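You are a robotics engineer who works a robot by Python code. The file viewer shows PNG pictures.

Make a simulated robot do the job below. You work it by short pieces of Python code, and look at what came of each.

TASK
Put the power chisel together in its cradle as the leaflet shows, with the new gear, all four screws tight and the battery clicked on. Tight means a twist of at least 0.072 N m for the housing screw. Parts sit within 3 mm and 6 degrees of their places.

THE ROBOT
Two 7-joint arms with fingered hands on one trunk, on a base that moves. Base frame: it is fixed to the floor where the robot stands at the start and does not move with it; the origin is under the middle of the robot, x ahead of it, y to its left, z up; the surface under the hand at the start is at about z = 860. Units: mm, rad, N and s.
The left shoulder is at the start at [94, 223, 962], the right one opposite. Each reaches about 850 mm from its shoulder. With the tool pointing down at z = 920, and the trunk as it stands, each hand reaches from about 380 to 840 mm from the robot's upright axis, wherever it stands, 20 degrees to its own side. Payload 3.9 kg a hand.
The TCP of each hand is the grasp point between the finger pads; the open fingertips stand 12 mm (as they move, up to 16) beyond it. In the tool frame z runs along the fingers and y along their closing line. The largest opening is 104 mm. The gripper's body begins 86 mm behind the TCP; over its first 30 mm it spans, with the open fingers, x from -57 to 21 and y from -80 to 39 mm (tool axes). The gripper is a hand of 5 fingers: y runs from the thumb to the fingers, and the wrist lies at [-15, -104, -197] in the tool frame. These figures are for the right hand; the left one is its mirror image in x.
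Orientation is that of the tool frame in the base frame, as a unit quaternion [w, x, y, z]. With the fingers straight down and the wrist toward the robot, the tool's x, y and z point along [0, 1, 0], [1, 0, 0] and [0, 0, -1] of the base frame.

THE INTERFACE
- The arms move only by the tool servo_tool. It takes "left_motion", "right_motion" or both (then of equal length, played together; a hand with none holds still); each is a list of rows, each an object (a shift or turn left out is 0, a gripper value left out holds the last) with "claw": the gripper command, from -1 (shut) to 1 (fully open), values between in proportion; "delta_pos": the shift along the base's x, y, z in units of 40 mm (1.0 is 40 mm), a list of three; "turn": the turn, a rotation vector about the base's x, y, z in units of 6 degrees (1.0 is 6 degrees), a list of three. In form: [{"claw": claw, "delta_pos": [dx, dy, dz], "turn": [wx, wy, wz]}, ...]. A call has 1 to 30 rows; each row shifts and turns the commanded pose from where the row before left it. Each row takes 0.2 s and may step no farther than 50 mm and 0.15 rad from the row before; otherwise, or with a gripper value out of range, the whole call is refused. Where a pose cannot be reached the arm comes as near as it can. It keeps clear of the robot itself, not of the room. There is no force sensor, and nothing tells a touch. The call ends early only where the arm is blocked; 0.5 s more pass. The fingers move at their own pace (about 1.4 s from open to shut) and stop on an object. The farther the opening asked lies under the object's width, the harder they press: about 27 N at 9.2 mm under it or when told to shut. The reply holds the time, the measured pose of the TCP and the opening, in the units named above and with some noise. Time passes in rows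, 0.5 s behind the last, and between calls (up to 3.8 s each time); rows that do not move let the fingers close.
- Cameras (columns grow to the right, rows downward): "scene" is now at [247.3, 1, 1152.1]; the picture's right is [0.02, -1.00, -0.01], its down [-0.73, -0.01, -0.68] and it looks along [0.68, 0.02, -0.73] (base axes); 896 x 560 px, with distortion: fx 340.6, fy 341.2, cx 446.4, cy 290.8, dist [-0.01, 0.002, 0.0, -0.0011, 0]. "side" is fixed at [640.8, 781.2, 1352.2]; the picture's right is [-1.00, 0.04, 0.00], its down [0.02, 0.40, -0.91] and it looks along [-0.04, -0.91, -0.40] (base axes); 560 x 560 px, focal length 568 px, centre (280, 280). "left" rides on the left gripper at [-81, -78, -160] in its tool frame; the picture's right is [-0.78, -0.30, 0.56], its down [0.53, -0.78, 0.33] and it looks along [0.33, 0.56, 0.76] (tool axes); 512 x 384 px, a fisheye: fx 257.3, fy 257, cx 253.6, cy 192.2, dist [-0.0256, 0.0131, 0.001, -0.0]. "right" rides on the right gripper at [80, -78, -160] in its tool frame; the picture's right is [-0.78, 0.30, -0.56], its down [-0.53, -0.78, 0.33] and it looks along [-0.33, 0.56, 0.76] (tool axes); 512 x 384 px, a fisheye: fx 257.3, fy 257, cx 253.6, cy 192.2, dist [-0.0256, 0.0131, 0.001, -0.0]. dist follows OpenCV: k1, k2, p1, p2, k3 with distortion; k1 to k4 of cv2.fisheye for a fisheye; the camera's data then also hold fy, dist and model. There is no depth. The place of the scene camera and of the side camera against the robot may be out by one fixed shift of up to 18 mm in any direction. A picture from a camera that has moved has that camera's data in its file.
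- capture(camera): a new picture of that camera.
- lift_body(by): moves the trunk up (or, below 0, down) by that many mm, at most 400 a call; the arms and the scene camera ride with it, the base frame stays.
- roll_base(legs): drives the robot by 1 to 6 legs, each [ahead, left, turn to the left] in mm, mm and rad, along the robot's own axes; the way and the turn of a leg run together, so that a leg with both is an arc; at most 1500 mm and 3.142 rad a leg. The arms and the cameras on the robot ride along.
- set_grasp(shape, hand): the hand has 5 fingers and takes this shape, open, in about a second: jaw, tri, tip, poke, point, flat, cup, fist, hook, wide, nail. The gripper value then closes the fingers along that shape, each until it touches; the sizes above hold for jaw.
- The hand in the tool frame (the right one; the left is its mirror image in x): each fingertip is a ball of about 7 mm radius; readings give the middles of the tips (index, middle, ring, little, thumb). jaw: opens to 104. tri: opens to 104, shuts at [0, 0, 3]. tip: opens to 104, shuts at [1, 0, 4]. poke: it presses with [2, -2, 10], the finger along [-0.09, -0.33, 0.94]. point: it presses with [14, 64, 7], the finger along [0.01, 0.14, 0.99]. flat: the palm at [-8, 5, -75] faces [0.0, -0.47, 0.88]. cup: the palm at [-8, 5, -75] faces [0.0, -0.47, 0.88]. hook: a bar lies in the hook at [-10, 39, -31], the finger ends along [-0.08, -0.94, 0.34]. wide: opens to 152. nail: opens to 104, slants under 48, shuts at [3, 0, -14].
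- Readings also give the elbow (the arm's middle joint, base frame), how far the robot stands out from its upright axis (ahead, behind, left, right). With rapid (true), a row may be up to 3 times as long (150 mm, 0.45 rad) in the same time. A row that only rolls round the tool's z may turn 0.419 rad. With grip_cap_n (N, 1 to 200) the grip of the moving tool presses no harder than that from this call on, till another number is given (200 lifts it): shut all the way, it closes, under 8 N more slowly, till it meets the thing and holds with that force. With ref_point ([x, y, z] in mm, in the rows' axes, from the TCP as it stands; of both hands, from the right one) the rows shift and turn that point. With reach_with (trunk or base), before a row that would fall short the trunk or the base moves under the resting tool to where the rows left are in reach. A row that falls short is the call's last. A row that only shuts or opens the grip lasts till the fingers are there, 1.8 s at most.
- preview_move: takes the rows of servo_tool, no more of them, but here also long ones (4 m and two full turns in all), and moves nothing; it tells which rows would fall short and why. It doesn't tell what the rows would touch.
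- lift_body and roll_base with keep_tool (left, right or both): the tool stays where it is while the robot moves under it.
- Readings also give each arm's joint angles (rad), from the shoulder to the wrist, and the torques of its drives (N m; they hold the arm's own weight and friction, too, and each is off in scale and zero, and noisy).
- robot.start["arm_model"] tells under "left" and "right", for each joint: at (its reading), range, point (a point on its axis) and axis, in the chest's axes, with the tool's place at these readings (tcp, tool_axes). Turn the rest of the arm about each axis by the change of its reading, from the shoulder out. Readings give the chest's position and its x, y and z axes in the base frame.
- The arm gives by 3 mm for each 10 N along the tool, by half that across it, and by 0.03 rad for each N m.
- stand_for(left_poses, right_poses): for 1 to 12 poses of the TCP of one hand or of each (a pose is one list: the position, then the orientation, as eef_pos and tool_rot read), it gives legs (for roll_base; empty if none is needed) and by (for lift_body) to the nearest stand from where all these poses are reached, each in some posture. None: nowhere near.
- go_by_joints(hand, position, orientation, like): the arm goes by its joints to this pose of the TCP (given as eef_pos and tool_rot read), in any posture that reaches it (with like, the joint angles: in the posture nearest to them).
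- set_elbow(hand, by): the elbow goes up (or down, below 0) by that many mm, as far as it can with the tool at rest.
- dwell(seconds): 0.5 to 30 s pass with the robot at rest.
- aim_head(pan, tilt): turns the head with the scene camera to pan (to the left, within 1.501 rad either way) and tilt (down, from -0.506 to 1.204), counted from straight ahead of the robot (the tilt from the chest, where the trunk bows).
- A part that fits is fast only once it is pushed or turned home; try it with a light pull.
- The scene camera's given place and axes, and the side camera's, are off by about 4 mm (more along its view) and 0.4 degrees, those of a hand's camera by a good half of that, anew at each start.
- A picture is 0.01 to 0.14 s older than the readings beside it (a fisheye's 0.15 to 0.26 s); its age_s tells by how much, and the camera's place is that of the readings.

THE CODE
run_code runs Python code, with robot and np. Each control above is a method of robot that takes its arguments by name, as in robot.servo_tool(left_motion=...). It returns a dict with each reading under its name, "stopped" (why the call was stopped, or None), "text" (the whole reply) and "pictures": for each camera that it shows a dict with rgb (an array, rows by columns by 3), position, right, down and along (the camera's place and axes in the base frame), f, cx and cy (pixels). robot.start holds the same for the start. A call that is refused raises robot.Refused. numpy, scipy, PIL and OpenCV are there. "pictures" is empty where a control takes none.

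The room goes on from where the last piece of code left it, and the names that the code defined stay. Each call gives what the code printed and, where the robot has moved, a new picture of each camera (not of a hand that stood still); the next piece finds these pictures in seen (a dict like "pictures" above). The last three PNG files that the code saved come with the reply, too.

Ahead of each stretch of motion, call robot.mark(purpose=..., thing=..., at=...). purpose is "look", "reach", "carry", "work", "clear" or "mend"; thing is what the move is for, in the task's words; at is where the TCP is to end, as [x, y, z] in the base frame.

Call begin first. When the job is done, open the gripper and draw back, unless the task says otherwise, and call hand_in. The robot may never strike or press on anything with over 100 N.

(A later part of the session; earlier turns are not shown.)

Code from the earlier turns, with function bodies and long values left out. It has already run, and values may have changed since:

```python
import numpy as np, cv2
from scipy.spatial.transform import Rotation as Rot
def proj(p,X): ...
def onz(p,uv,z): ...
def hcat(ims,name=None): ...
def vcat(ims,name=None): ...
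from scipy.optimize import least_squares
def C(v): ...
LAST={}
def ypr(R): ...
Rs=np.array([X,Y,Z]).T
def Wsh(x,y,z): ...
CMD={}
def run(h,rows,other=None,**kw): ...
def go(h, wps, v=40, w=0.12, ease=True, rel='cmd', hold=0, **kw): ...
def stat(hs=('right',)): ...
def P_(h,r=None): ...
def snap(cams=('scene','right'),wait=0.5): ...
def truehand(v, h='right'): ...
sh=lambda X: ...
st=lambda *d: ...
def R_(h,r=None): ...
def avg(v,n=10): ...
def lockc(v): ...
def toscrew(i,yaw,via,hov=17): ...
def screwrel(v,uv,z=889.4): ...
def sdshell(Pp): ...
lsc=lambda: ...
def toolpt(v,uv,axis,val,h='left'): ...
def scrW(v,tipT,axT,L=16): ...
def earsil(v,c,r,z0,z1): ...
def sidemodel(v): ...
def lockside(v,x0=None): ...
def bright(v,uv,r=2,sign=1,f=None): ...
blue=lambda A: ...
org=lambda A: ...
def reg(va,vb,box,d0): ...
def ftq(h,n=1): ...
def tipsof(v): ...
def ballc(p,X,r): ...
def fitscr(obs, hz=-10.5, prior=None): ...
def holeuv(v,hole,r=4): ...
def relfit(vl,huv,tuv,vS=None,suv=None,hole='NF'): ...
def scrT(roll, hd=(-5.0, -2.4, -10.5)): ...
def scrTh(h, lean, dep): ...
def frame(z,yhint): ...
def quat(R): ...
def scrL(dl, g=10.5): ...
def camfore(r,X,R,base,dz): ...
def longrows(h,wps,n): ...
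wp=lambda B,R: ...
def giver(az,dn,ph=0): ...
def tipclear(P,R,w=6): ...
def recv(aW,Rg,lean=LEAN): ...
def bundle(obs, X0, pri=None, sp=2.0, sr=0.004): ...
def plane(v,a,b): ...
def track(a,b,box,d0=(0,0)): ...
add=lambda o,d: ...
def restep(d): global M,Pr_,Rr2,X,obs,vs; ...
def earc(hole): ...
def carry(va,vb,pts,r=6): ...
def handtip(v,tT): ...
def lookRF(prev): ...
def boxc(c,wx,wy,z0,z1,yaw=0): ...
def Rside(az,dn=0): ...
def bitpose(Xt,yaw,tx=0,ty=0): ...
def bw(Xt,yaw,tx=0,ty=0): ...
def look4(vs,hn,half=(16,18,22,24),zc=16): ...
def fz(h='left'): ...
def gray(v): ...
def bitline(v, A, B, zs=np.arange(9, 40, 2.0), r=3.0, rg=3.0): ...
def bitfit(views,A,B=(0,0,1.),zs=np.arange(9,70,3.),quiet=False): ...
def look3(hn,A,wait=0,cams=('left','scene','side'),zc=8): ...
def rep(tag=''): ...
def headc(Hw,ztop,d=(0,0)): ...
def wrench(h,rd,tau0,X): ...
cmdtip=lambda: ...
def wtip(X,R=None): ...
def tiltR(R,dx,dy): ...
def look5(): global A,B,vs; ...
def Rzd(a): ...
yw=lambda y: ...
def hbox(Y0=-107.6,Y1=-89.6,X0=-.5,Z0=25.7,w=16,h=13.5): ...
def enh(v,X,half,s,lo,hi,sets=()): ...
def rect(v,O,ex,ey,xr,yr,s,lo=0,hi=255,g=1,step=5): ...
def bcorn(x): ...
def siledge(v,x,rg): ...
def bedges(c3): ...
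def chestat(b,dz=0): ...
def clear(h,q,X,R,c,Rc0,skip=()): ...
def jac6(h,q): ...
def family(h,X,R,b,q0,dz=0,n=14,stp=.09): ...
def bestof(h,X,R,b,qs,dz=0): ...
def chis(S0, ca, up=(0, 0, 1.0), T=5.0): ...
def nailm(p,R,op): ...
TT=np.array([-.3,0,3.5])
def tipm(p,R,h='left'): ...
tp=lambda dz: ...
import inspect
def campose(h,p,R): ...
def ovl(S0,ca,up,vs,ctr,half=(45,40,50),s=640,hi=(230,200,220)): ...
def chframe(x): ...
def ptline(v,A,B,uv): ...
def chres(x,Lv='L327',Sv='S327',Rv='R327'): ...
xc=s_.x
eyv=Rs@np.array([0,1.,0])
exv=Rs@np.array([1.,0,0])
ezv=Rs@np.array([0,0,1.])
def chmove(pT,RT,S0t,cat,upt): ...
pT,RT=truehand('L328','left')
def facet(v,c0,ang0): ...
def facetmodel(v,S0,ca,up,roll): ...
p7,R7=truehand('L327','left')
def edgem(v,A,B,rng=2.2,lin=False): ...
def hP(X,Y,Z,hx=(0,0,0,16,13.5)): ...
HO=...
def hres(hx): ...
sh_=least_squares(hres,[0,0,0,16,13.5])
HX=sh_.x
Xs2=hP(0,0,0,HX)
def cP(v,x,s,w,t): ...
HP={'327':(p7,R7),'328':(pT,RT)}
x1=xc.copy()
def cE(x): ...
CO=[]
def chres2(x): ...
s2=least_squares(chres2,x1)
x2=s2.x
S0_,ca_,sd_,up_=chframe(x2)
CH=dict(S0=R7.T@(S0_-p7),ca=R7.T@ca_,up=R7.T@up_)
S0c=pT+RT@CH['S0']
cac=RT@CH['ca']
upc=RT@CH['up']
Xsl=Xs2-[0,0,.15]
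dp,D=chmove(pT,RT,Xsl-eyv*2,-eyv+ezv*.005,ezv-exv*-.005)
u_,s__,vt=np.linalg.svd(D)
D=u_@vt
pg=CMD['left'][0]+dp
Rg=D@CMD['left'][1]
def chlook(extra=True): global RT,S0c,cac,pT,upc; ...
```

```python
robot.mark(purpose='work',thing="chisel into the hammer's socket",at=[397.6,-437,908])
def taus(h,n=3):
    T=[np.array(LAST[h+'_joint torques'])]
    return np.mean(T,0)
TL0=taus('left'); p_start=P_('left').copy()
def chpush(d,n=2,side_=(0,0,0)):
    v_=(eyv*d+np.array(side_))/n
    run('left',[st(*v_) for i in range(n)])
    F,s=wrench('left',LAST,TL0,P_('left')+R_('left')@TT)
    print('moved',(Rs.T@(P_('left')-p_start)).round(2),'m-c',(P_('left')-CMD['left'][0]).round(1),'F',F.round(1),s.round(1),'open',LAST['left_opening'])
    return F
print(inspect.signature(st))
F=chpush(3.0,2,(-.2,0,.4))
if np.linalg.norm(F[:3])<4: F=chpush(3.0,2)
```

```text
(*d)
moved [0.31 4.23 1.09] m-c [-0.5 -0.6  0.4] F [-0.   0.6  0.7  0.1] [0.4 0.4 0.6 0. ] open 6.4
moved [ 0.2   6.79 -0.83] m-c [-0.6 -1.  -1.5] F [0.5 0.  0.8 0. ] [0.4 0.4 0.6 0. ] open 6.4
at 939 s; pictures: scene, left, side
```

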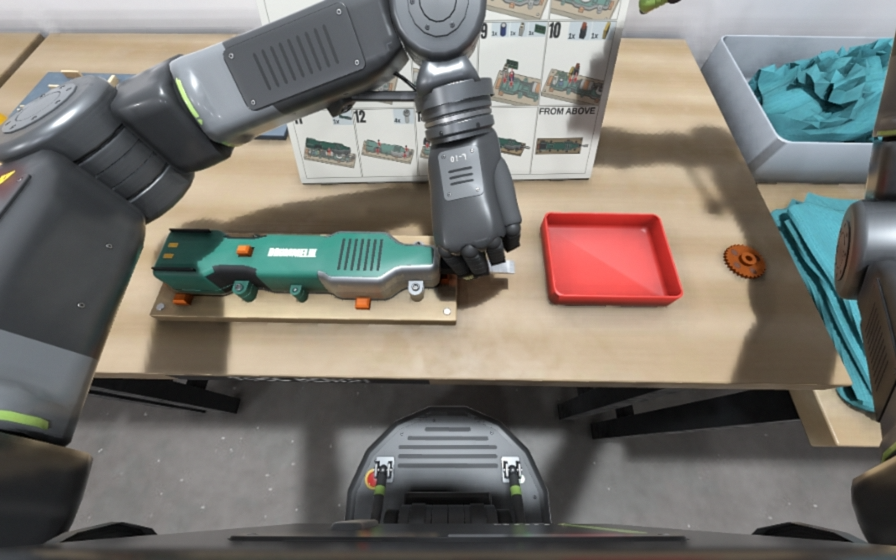

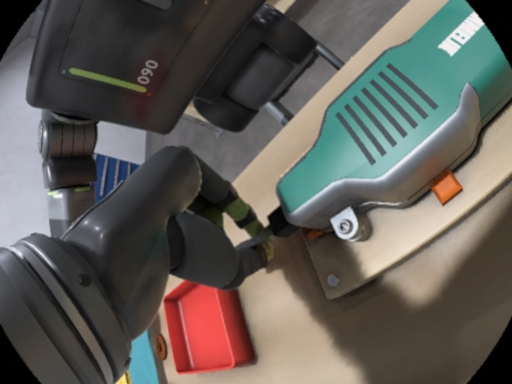

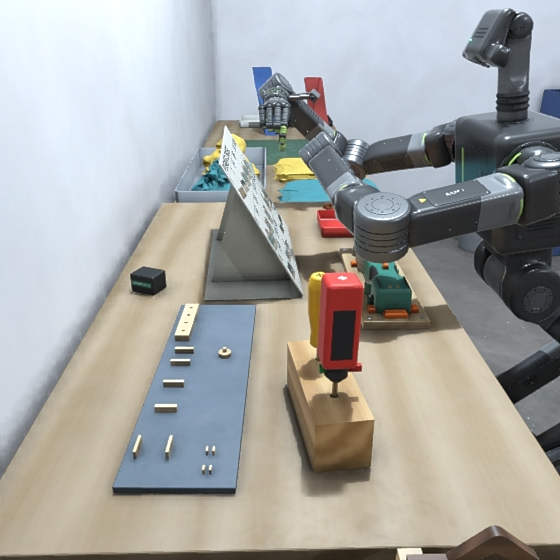

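```python
src=inspect.getsource(chlook).replace("snap(['scene','left','right'],0.5)","snap(['scene','left','right'],0)"); exec(src)
vs=chlook()
```

```text
views ['S330', 'L330', 'R330']
S330 2 holes; px before [ 0.3 -0.2  0.4 -0. ] after [-0.1 -0.1  0.2  0. ]
[ 0.13 -0.02 -0.06 -0.   -0.   -0.  ]
L330 no holes
None
R330 2 holes; px before [ 0.5  0.  -0.1  0.2] after [ 0.3 -0.  -0.2  0.1]
[-0.26  0.09  0.38  0.   -0.   -0.  ]
hammer edges L [(2.0, 117), (1.7, 18), (2.1, 17), (-2.2, 49), (-1.1, 35)]
offset [ 0.41  5.14 -0.92] [-0.01 -1.    0.01] [0.01 0.01 1.  ]
chisel edges [(-0.5, 98), (1.1, 15), (-0.6, 98), (1.8, 24), (-0.9, 74)]
facet [ 56.11 208.87] (array([ 55.42, 208.15]), np.float64(34.9), array([3.9, 9.9])) 36.3
at 939 s; pictures: a.png
```

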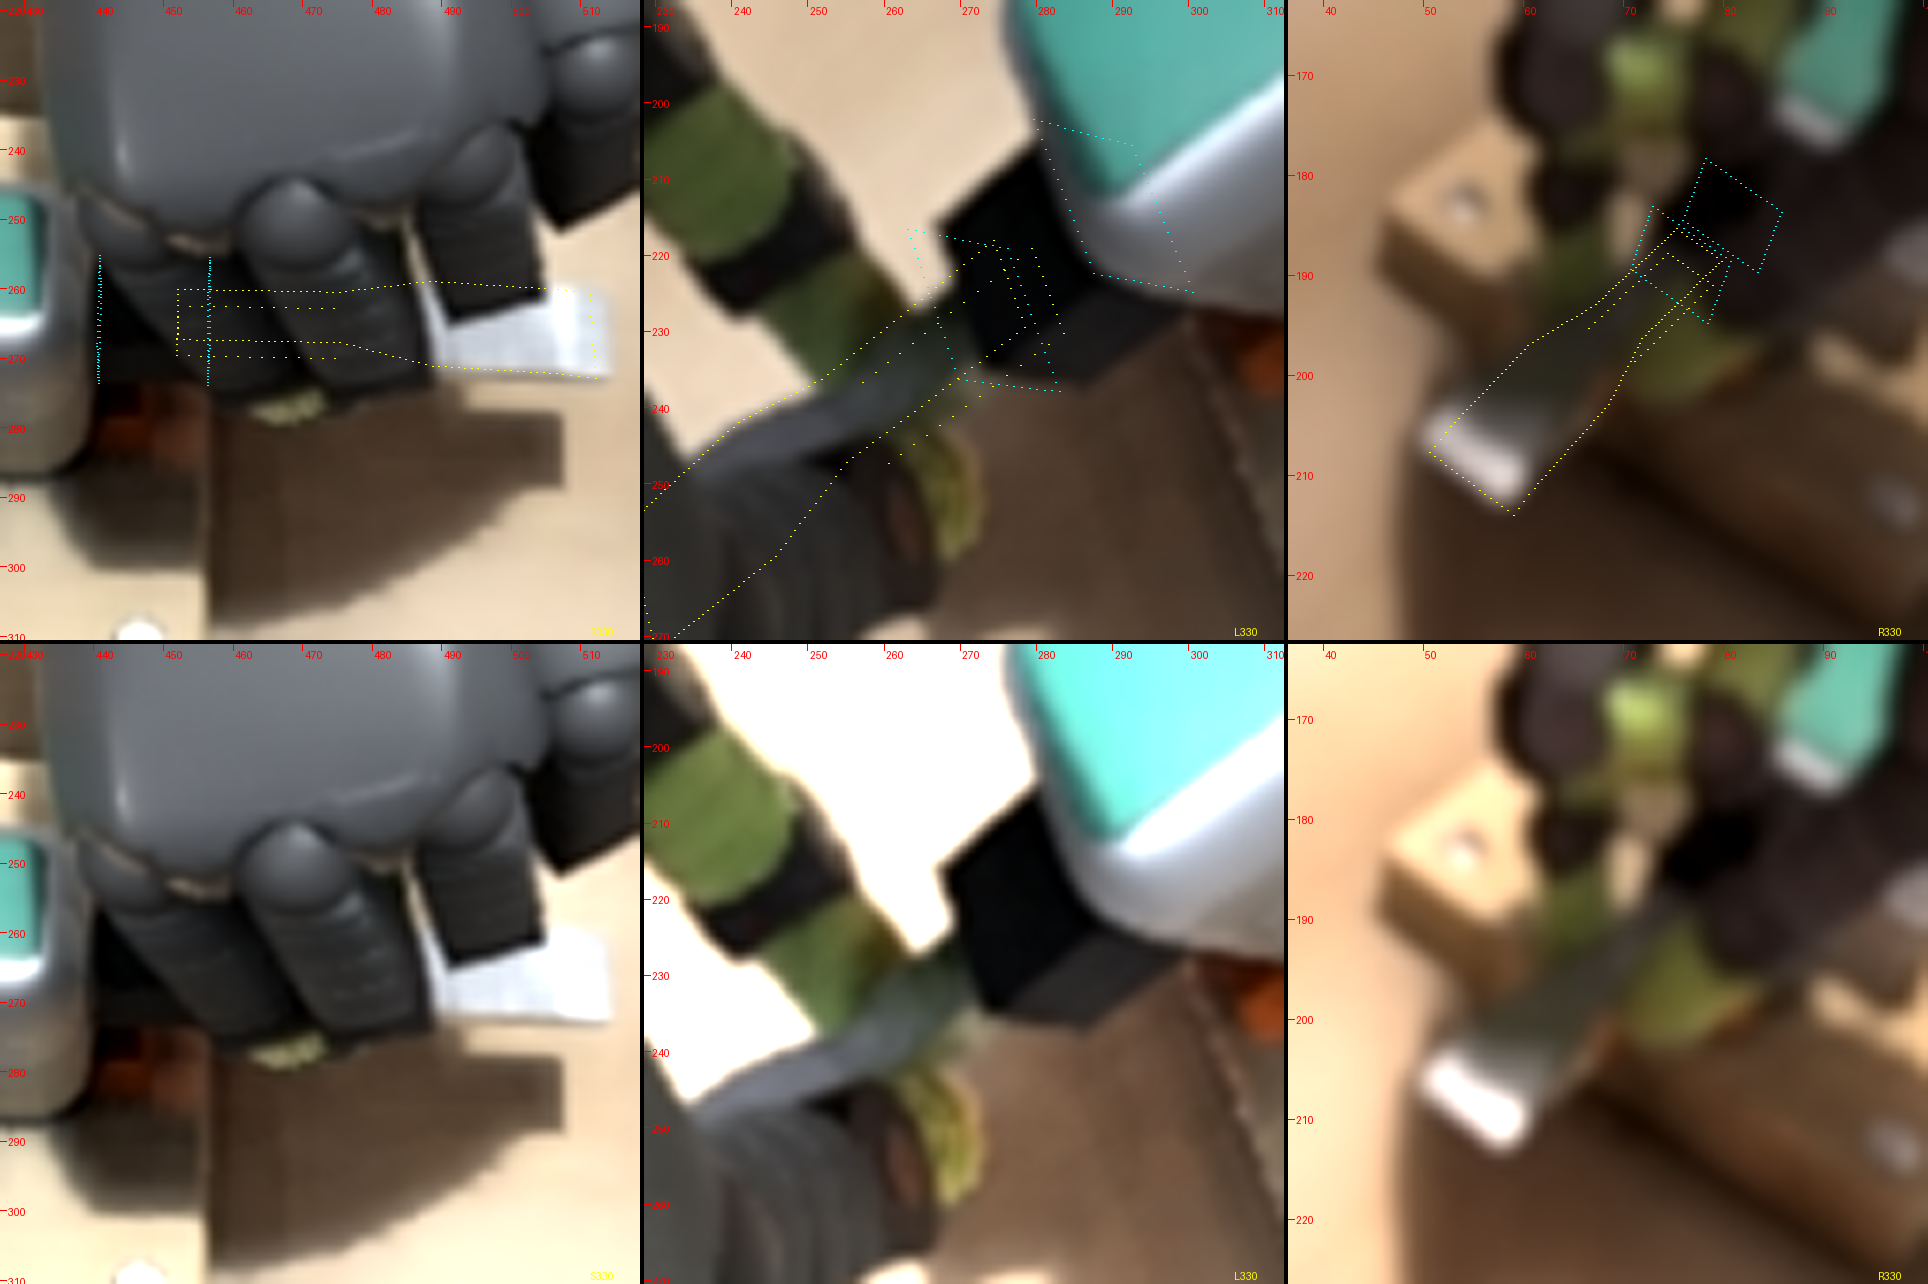

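```python
for d in (5,3,2.5,2.5,2):
    F=chpush(d,3 if d>4 else 2 if d>2.6 else 1)
    if F[1]<-5 or np.hypot(F[0],F[2])>6: break
vs=chlook()
```

```text
moved [-0.93 11.49 -0.95] m-c [-1.7 -1.3 -1.6] F [ 0.3 -0.1 -0.  -0. ] [0.4 0.4 0.6 0. ] open 6.4
moved [-0.42 14.9   0.74] m-c [-1.2 -0.9  0.1] F [ 0.6 -0.5 -0.  -0.1] [0.4 0.4 0.6 0. ] open 6.4
moved [ 0.13 17.63  0.15] m-c [-0.7 -0.7 -0.5] F [-0.3 -0.2 -1.1 -0. ] [0.4 0.4 0.6 0. ] open 6.4
moved [-1.12 20.21 -0.31] m-c [-1.9 -0.6 -1. ] F [ 0.2 -0.8 -0.4 -0.2] [0.4 0.4 0.6 0. ] open 6.4
moved [-0.63 20.02 -1.04] m-c [-1.5 -2.8 -1.7] F [ 0.2 -3.1  0.5 -0. ] [0.4 0.4 0.6 0. ] open 6.4
views ['S331', 'L331', 'R331']
S331 2 holes; px before [ 0.6 -0.3  0.5 -0. ] after [ 0.  -0.1  0.1  0.1]
[ 0.14 -0.02 -0.   -0.   -0.   -0.  ]
L331 1 holes; px before [-1.4  0.4] after [-0.  0.]
[-0.79  0.24  0.11  0.    0.   -0.  ]
R331 2 holes; px before [0.4 0.4 0.  0.3] after [ 0.2  0.1 -0.1 -0. ]
[-0.18  0.25  0.37  0.   -0.    0.  ]
hammer edges L [(0.1, 70), (0.0, 23), (0.2, 14), (-0.8, 23), (-1.5, 16)]
offset [-0.54 17.55 -0.61] [-0.01 -1.    0.01] [0.01 0.01 1.  ]
chisel edges [(1.7, 4), (1.8, 5), (-0.9, 100), (0.6, 34), (-0.6, 102)]
facet [ 60.08 203.45] (array([ 59.93, 203.1 ]), np.float64(35.5), array([4.1, 9.6])) 36.2
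at 943 s; pictures: scene, left, side, a.png
```

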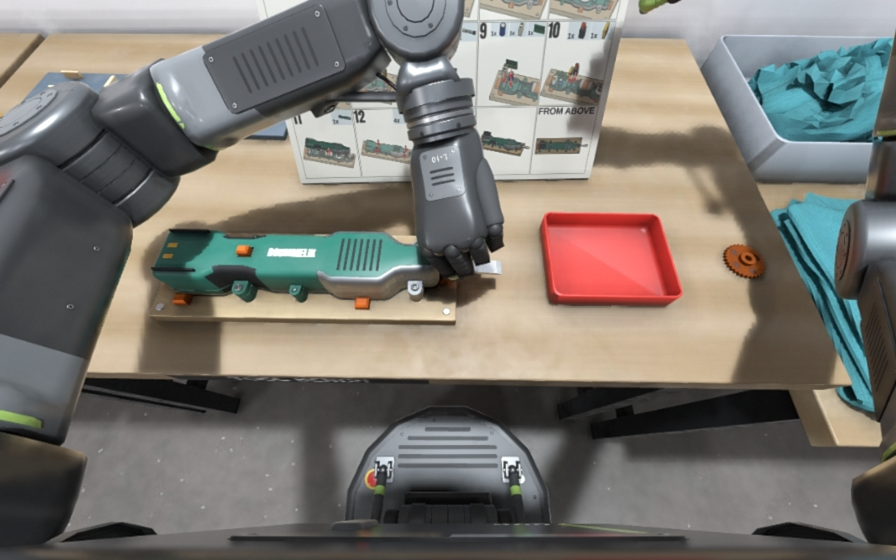

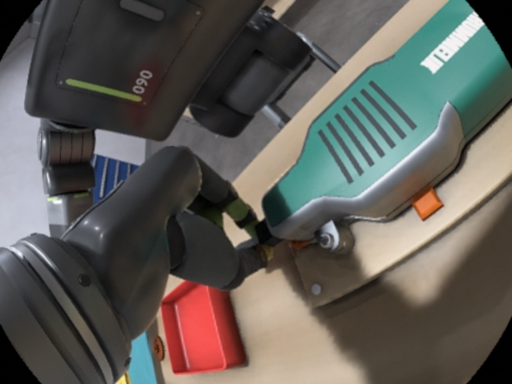

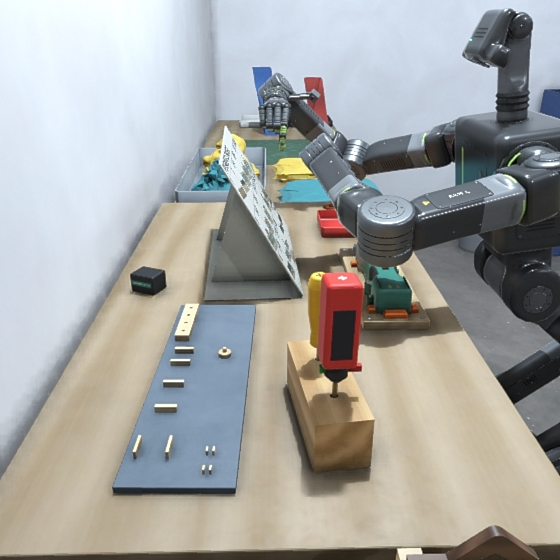

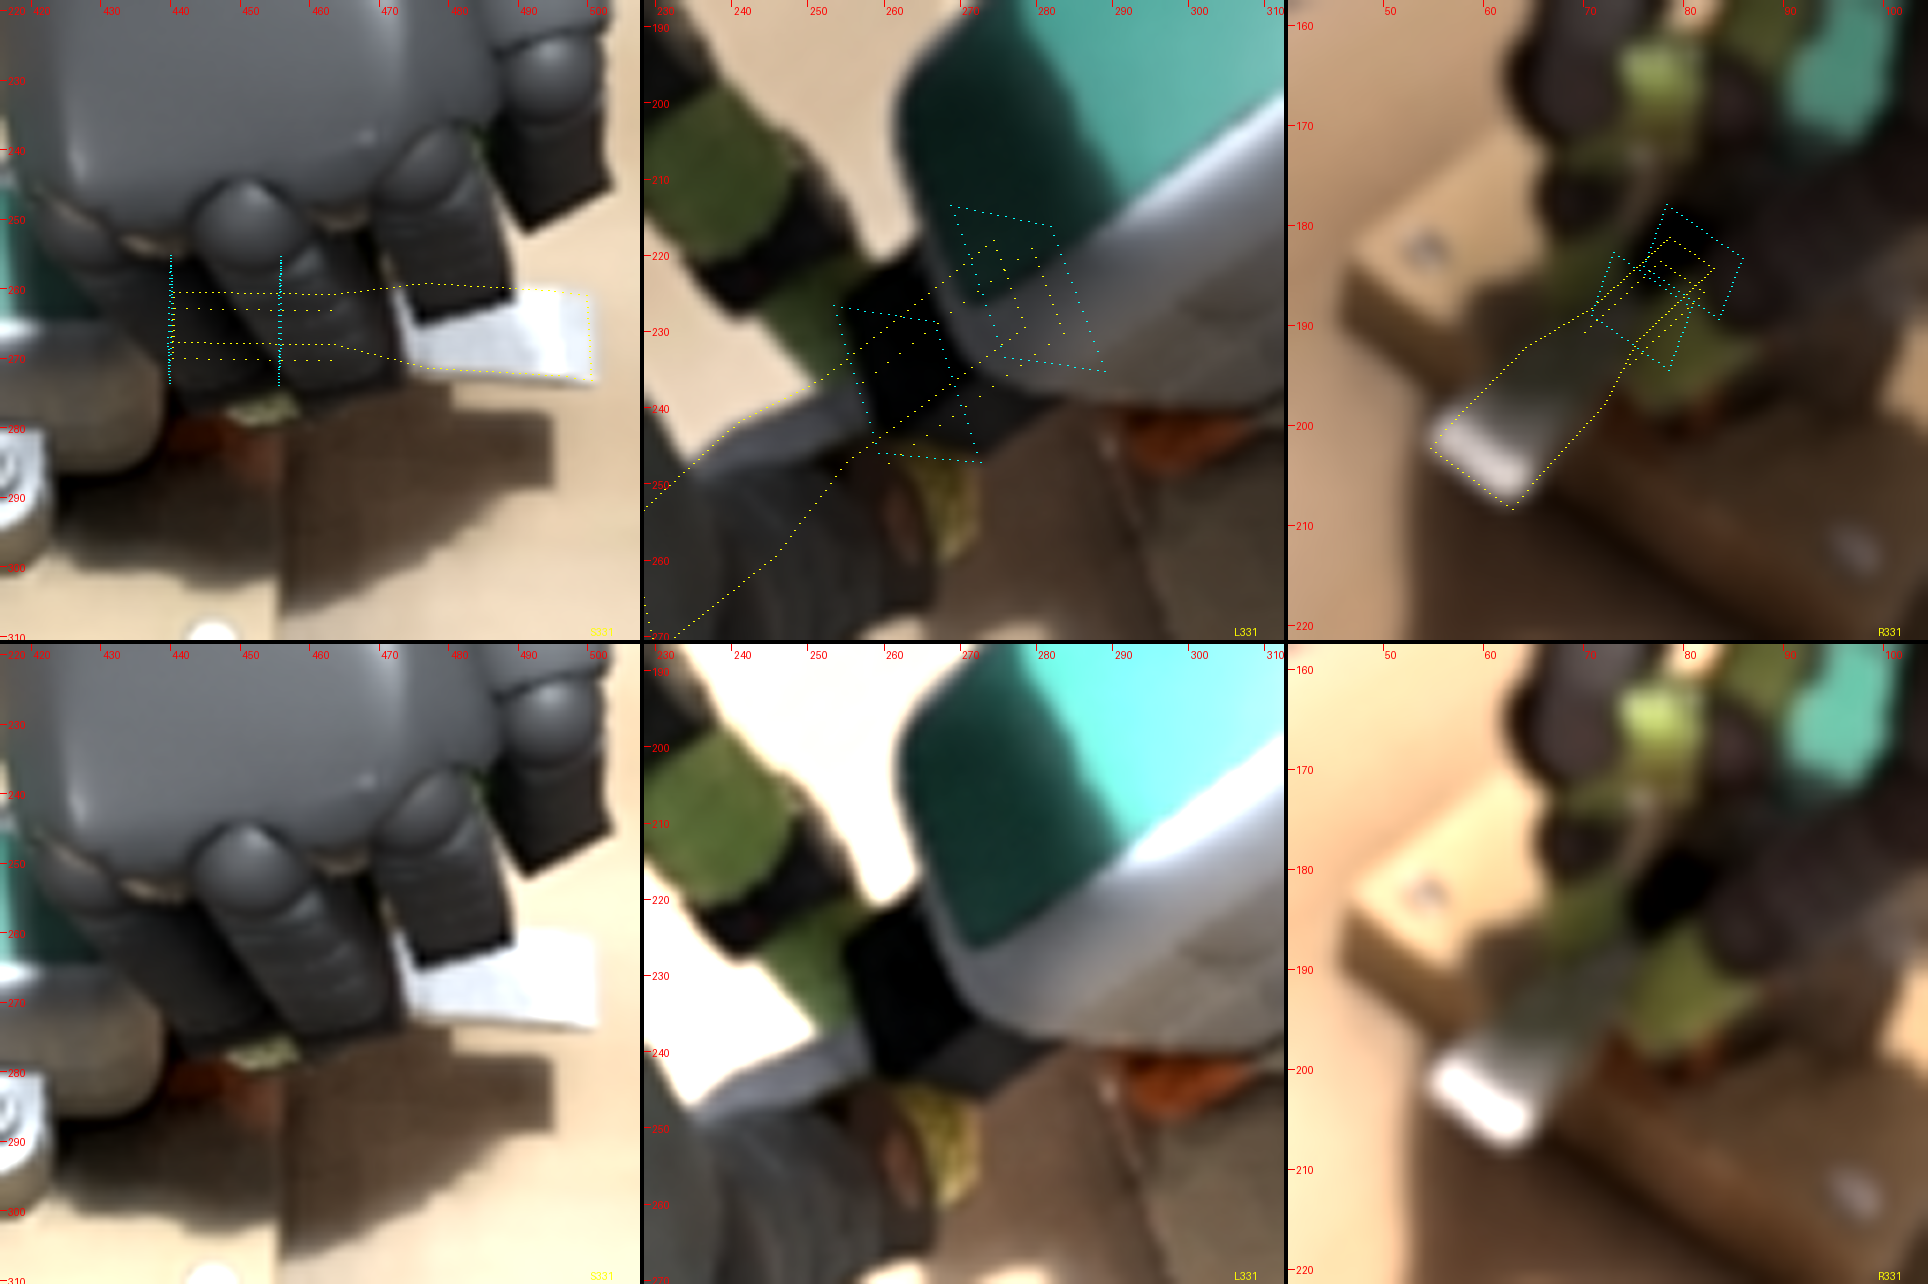

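```python
for d in (2,1.5,1.5,1.5):
    F=chpush(d,1)
    if F[1]<-11 or np.hypot(F[0],F[2])>7: break
vs=chlook()
```

```text
moved [-1.04 21.71  0.21] m-c [-1.9 -3.1 -0.4] F [ 0.3 -5.3  1.  -0.1] [0.4 0.4 0.6 0. ] open 6.4
moved [-0.9  21.37 -0.28] m-c [-1.8 -4.9 -0.9] F [ 0.6 -7.6  0.6 -0.1] [0.4 0.4 0.6 0. ] open 6.4
moved [ 0.71 23.56  0.05] m-c [-0.1 -4.3 -0.6] F [ 0.2 -9.8  1.2 -0.1] [0.4 0.4 0.6 0. ] open 6.3
moved [-0.4  24.45  0.55] m-c [-1.3 -4.9 -0.1] F [  0.6 -12.2   0.3  -0. ] [0.4 0.4 0.6 0. ] open 6.3
views ['S332', 'L332', 'R332']
S332 2 holes; px before [ 0.  -0.1  0.4 -0. ] after [-0.1 -0.   0.2  0. ]
[ 0.14 -0.01 -0.13 -0.   -0.   -0.  ]
L332 1 holes; px before [-3.2  0.6] after [-0.1  0. ]
[-1.84  0.41  0.3   0.    0.   -0.  ]
R332 2 holes; px before [0.3 0.9 0.2 0.9] after [ 0.1  0.  -0.   0. ]
[ 0.07  0.64  0.19  0.   -0.    0.  ]
hammer edges L [(-1.9, 50), (-1.6, 21), (-1.7, 13), (0.1, 26), (-2.2, 11)]
offset [-0.61 20.97  1.67] [-0.   -1.    0.01] [0.01 0.01 1.  ]
chisel edges [(-1.0, 5), (-0.6, 8), (-0.9, 102), (-1.5, 25), (0.5, 114)]
facet [ 61.7  200.95] (array([ 60.11, 202.06]), np.float64(36.1), array([4.4, 9.3])) 36.1
at 945 s; pictures: scene, side, a.png
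```

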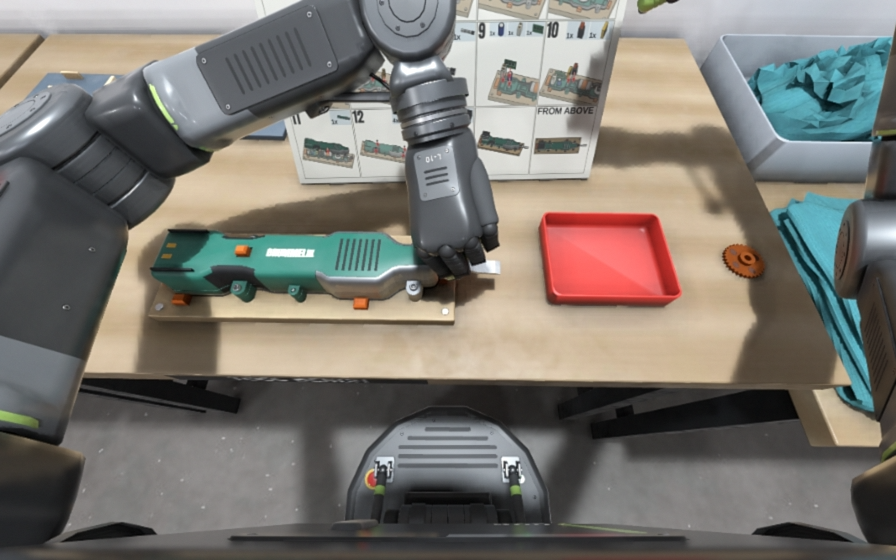

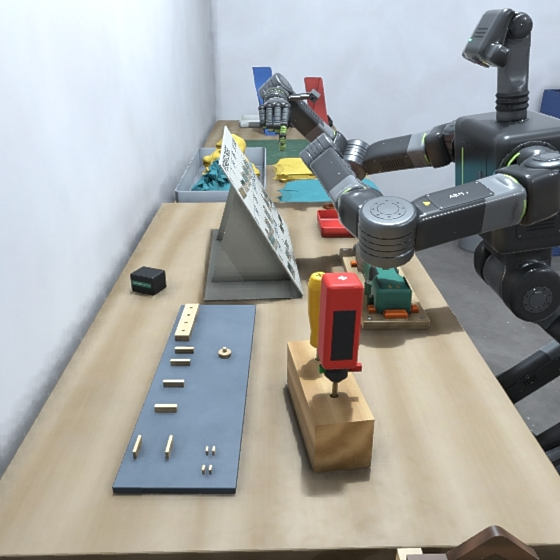

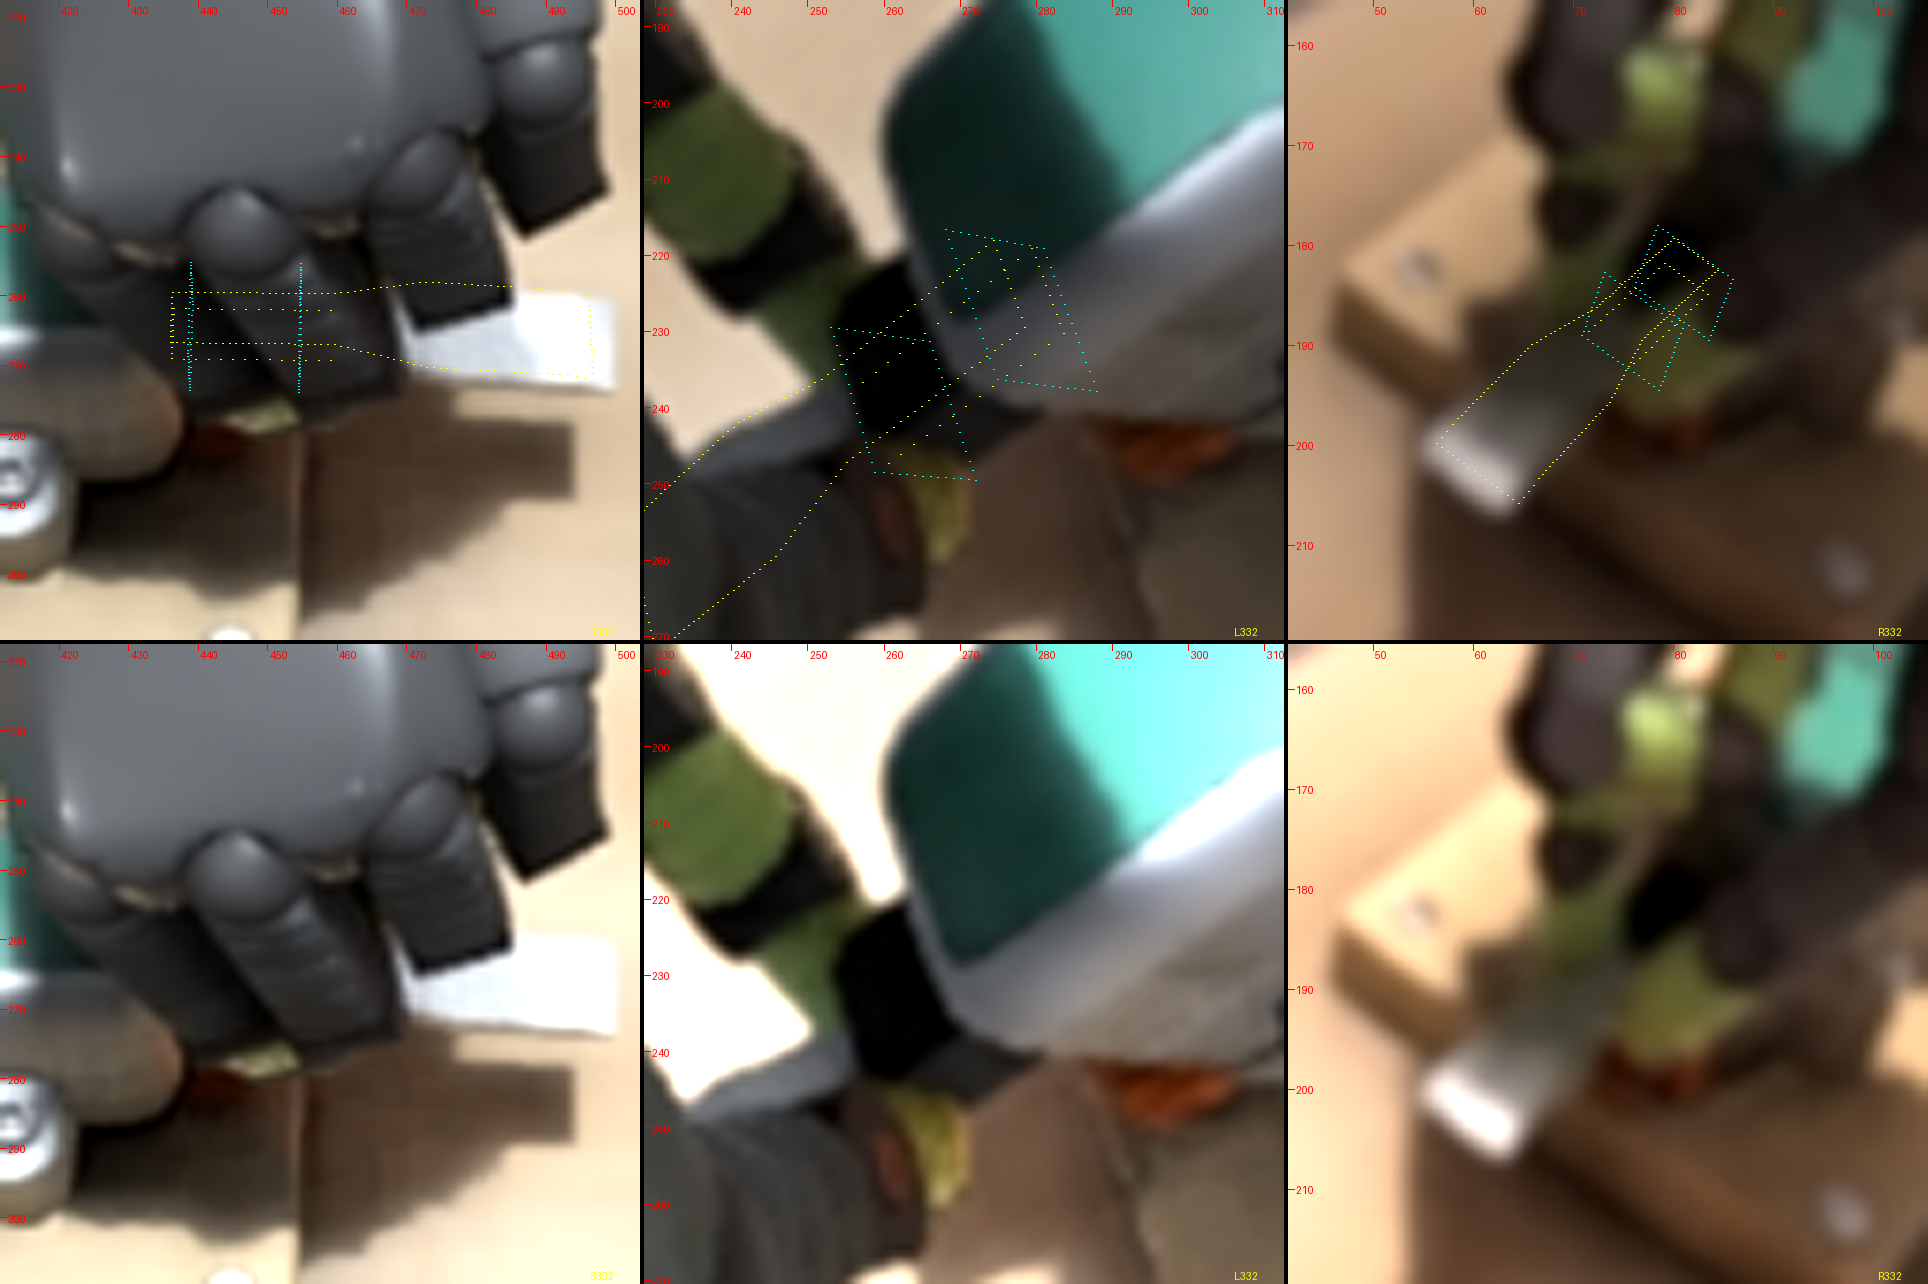

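```python
F=chpush(-9,3)
F=chpush(-3,2)
vs=chlook()
def bladeY(Sv):
    g=[]
    P=lambda Y,X:Wsh(X,Y,25.6)
    best=None
    for Y in np.arange(-170,-155,2.):
        e=edgem(Sv,P(Y,-5),P(Y,4),1.5)
        if best is None or e[2]>best[2]: best=e
    return sh(onz(C(Sv),best[0],878+25.6)).round(2),best[1:]
for v in ('S331','S332',vs[0]): print(v,bladeY(v))
```

```text
moved [-0.45 20.12  0.62] m-c [-1.2 -0.2 -0. ] F [-0.1 -1.5 -0.4 -0.1] [0.4 0.4 0.6 0. ] open 5.0
moved [-0.88 16.76  0.36] m-c [-1.7 -0.6 -0.3] F [ 1.4  1.   0.4 -0. ] [0.4 0.4 0.6 0. ] open 5.6
views ['S333', 'L333', 'R333']
S333 2 holes; px before [ 0.1 -0.1  0.3 -0. ] after [-0.1 -0.   0.1  0. ]
[ 0.1  -0.01 -0.06 -0.   -0.   -0.  ]
L333 1 holes; px before [-0.2  0.3] after [-0.  0.]
[-0.12  0.17 -0.03  0.    0.   -0.  ]
R333 2 holes; px before [ 0.6 -0.6  0.5 -0.3] after [ 0.1 -0.2 -0.   0.1]
[ 0.36 -0.27  0.19 -0.   -0.   -0.  ]
hammer edges L [(-0.3, 109), (-0.4, 24), (-0.3, 12), (0.4, 16), (-0.4, 24)]
offset [-0.49 14.92  0.36] [-0.01 -1.    0.01] [0.01 0.   1.  ]
chisel edges [(-0.1, 4), (1.5, 15), (-1.8, 94), (1.0, 12), (-1.8, 68)]
facet [ 59.1  204.35] (array([ 60.18, 205.18]), np.float64(35.5), array([4.1, 9.5])) 36.2
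S331 (array([  -0.61, -158.97,   25.6 ]), (-0.9, 33))
S332 (array([  -0.61, -158.97,   25.6 ]), (-0.9, 43))
S333 (array([  -0.63, -156.74,   25.6 ]), (-1.1, 27))
at 946 s; pictures: scene, left, side, a.png
```

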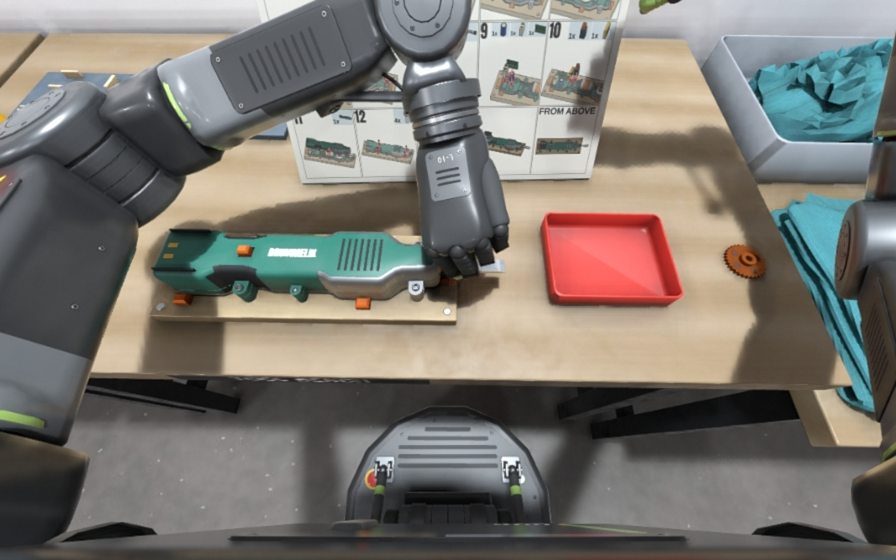

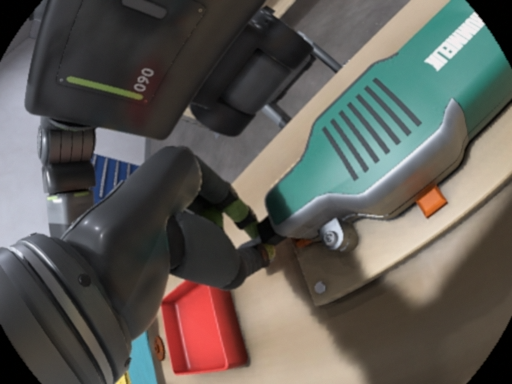

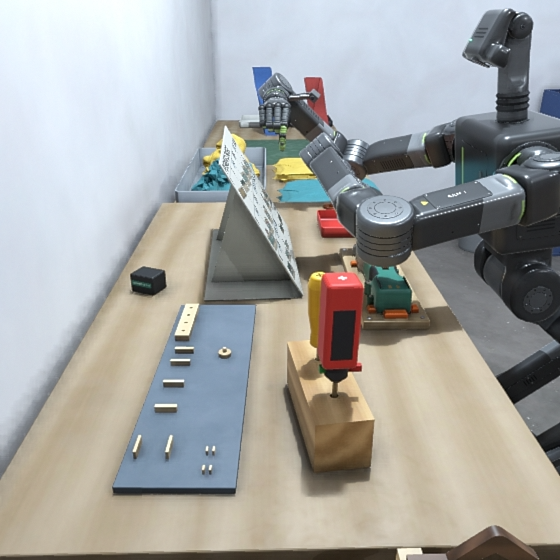

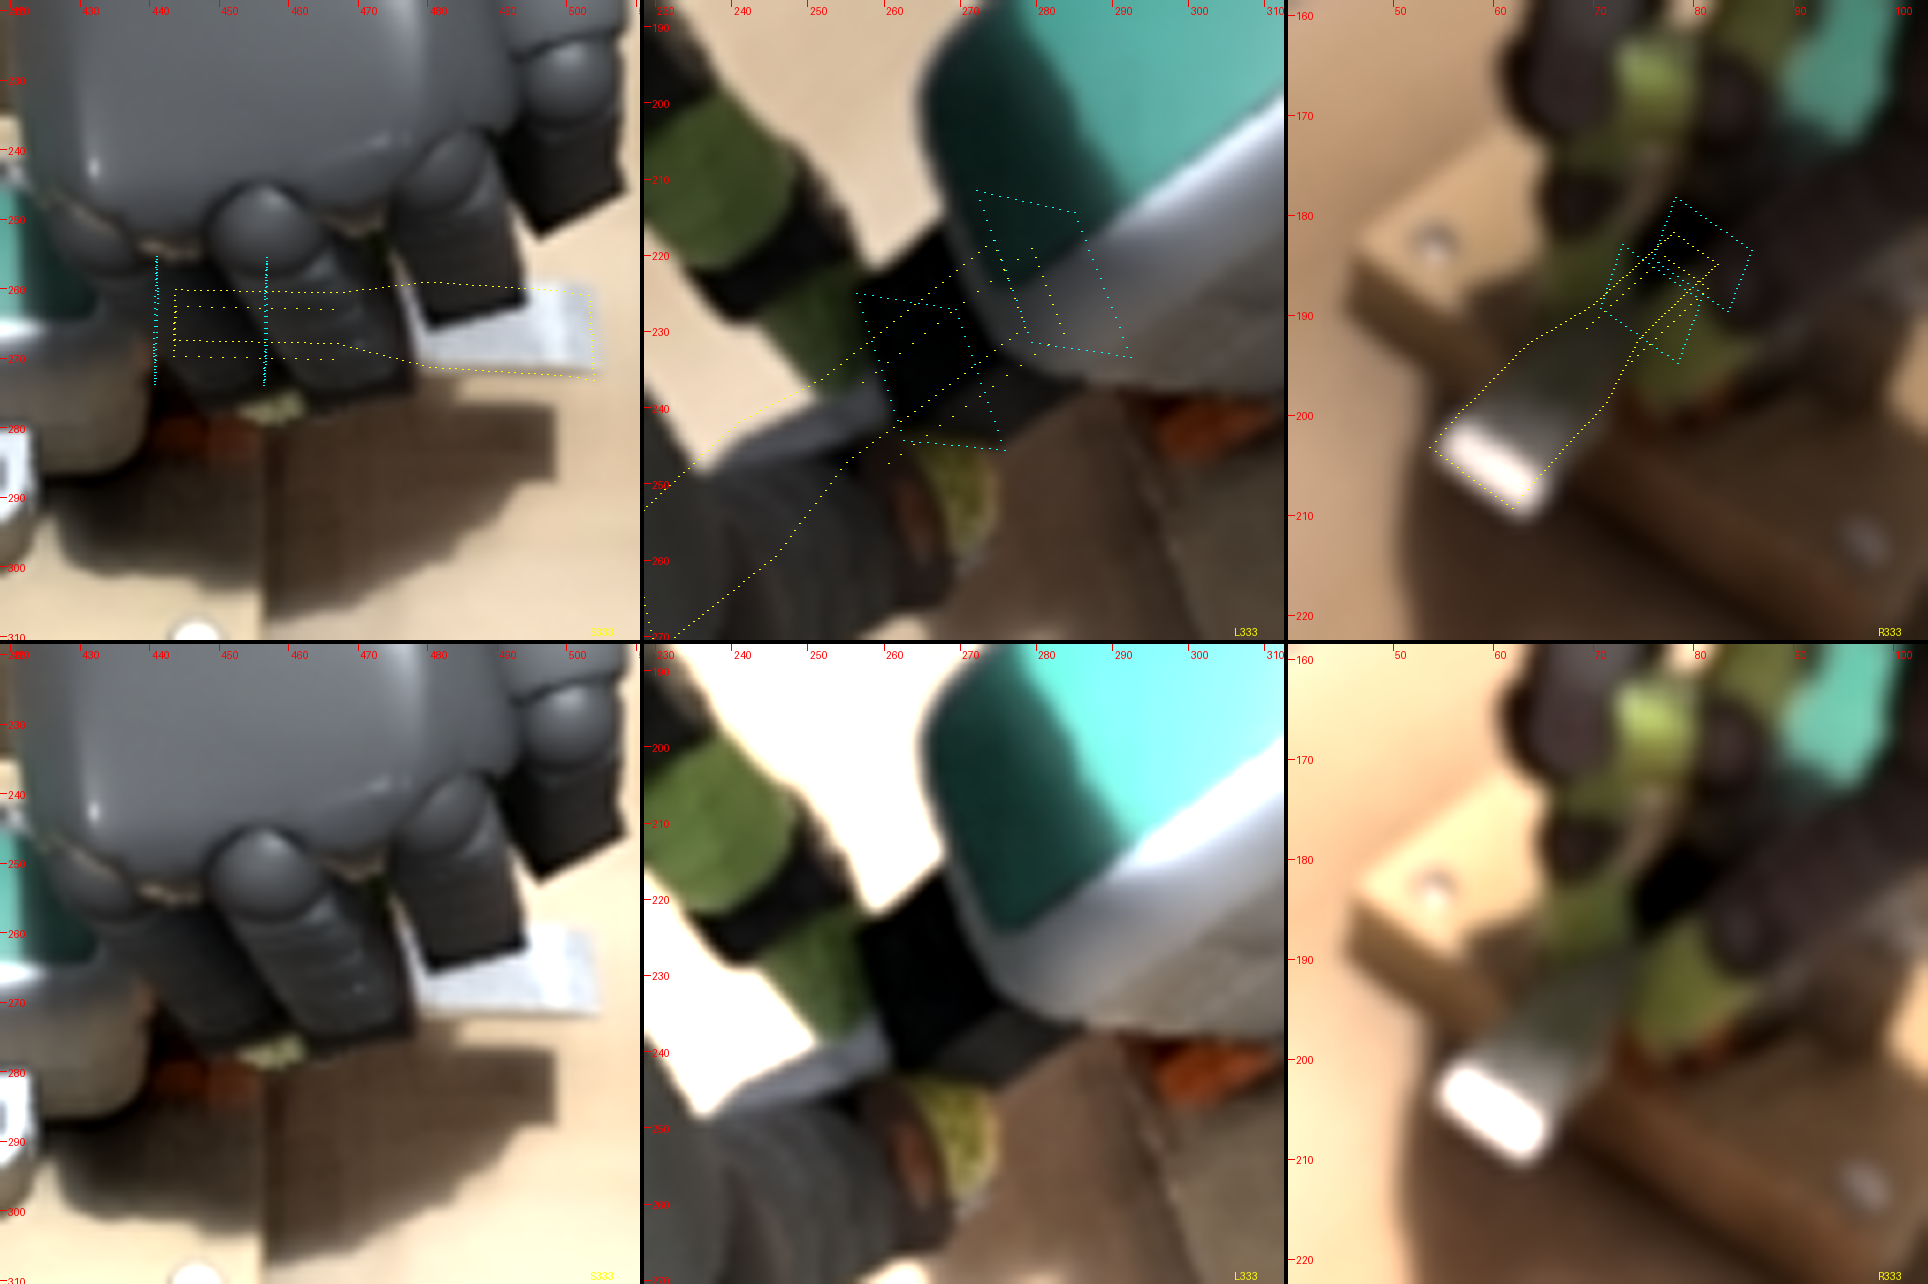

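```python
F=chpush(-3,2)
vs=chlook()
def bladeY(Sv,Y0):
    e=edgem(Sv,Wsh(-5,Y0,25.6),Wsh(4,Y0,25.6),2.2); return sh(onz(C(Sv),e[0],878+25.6)).round(2),e[1:]
for v,Y0 in (('S331',-159),('S332',-159),('S333',-162),(vs[0],-163.5)): print(v,bladeY(v,Y0))
```

```text
moved [ 0.74 13.37 -0.25] m-c [-0.1 -1.  -0.9] F [ 0.3  0.6 -1.  -0. ] [0.4 0.4 0.6 0. ] open 5.5
views ['S334', 'L334', 'R334']
S334 2 holes; px before [ 0.3 -0.2  0.4  0.1] after [-0.1 -0.1  0.2  0.1]
[ 0.13  0.   -0.06  0.   -0.   -0.  ]
L334 1 holes; px before [-2.  -2.6] after [-0.  -0.1]
[-1.08 -1.41  0.88 -0.    0.   -0.  ]
R334 2 holes; px before [ 0.8 -0.5  0.6 -0.3] after [ 0.1 -0.1 -0.1  0.1]
[ 0.31 -0.25  0.43 -0.   -0.   -0.  ]
hammer edges L [(-1.3, 121), (-1.5, 23), (-1.4, 12), (2.2, 13), (0.4, 27)]
offset [-1.26 11.44  0.42] [-0.01 -1.    0.01] [0.01 0.01 1.  ]
chisel edges [(-1.6, 1), (1.6, 14), (-1.8, 91), (1.3, 13), (-0.9, 47)]
facet [ 57.42 205.  ] (array([ 59.16, 206.5 ]), np.float64(34.3), array([4. , 9.8])) 36.4
S331 (array([  -0.52, -159.  ,   25.6 ]), (0.0, 33))
S332 (array([  -0.52, -159.  ,   25.6 ]), (0.0, 43))
S333 (array([  -0.5 , -162.23,   25.6 ]), (0.2, 13))
S334 (array([  -0.76, -160.98,   25.6 ]), (-2.2, 18))
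at 947 s; pictures: scene, left, side, a.png
```

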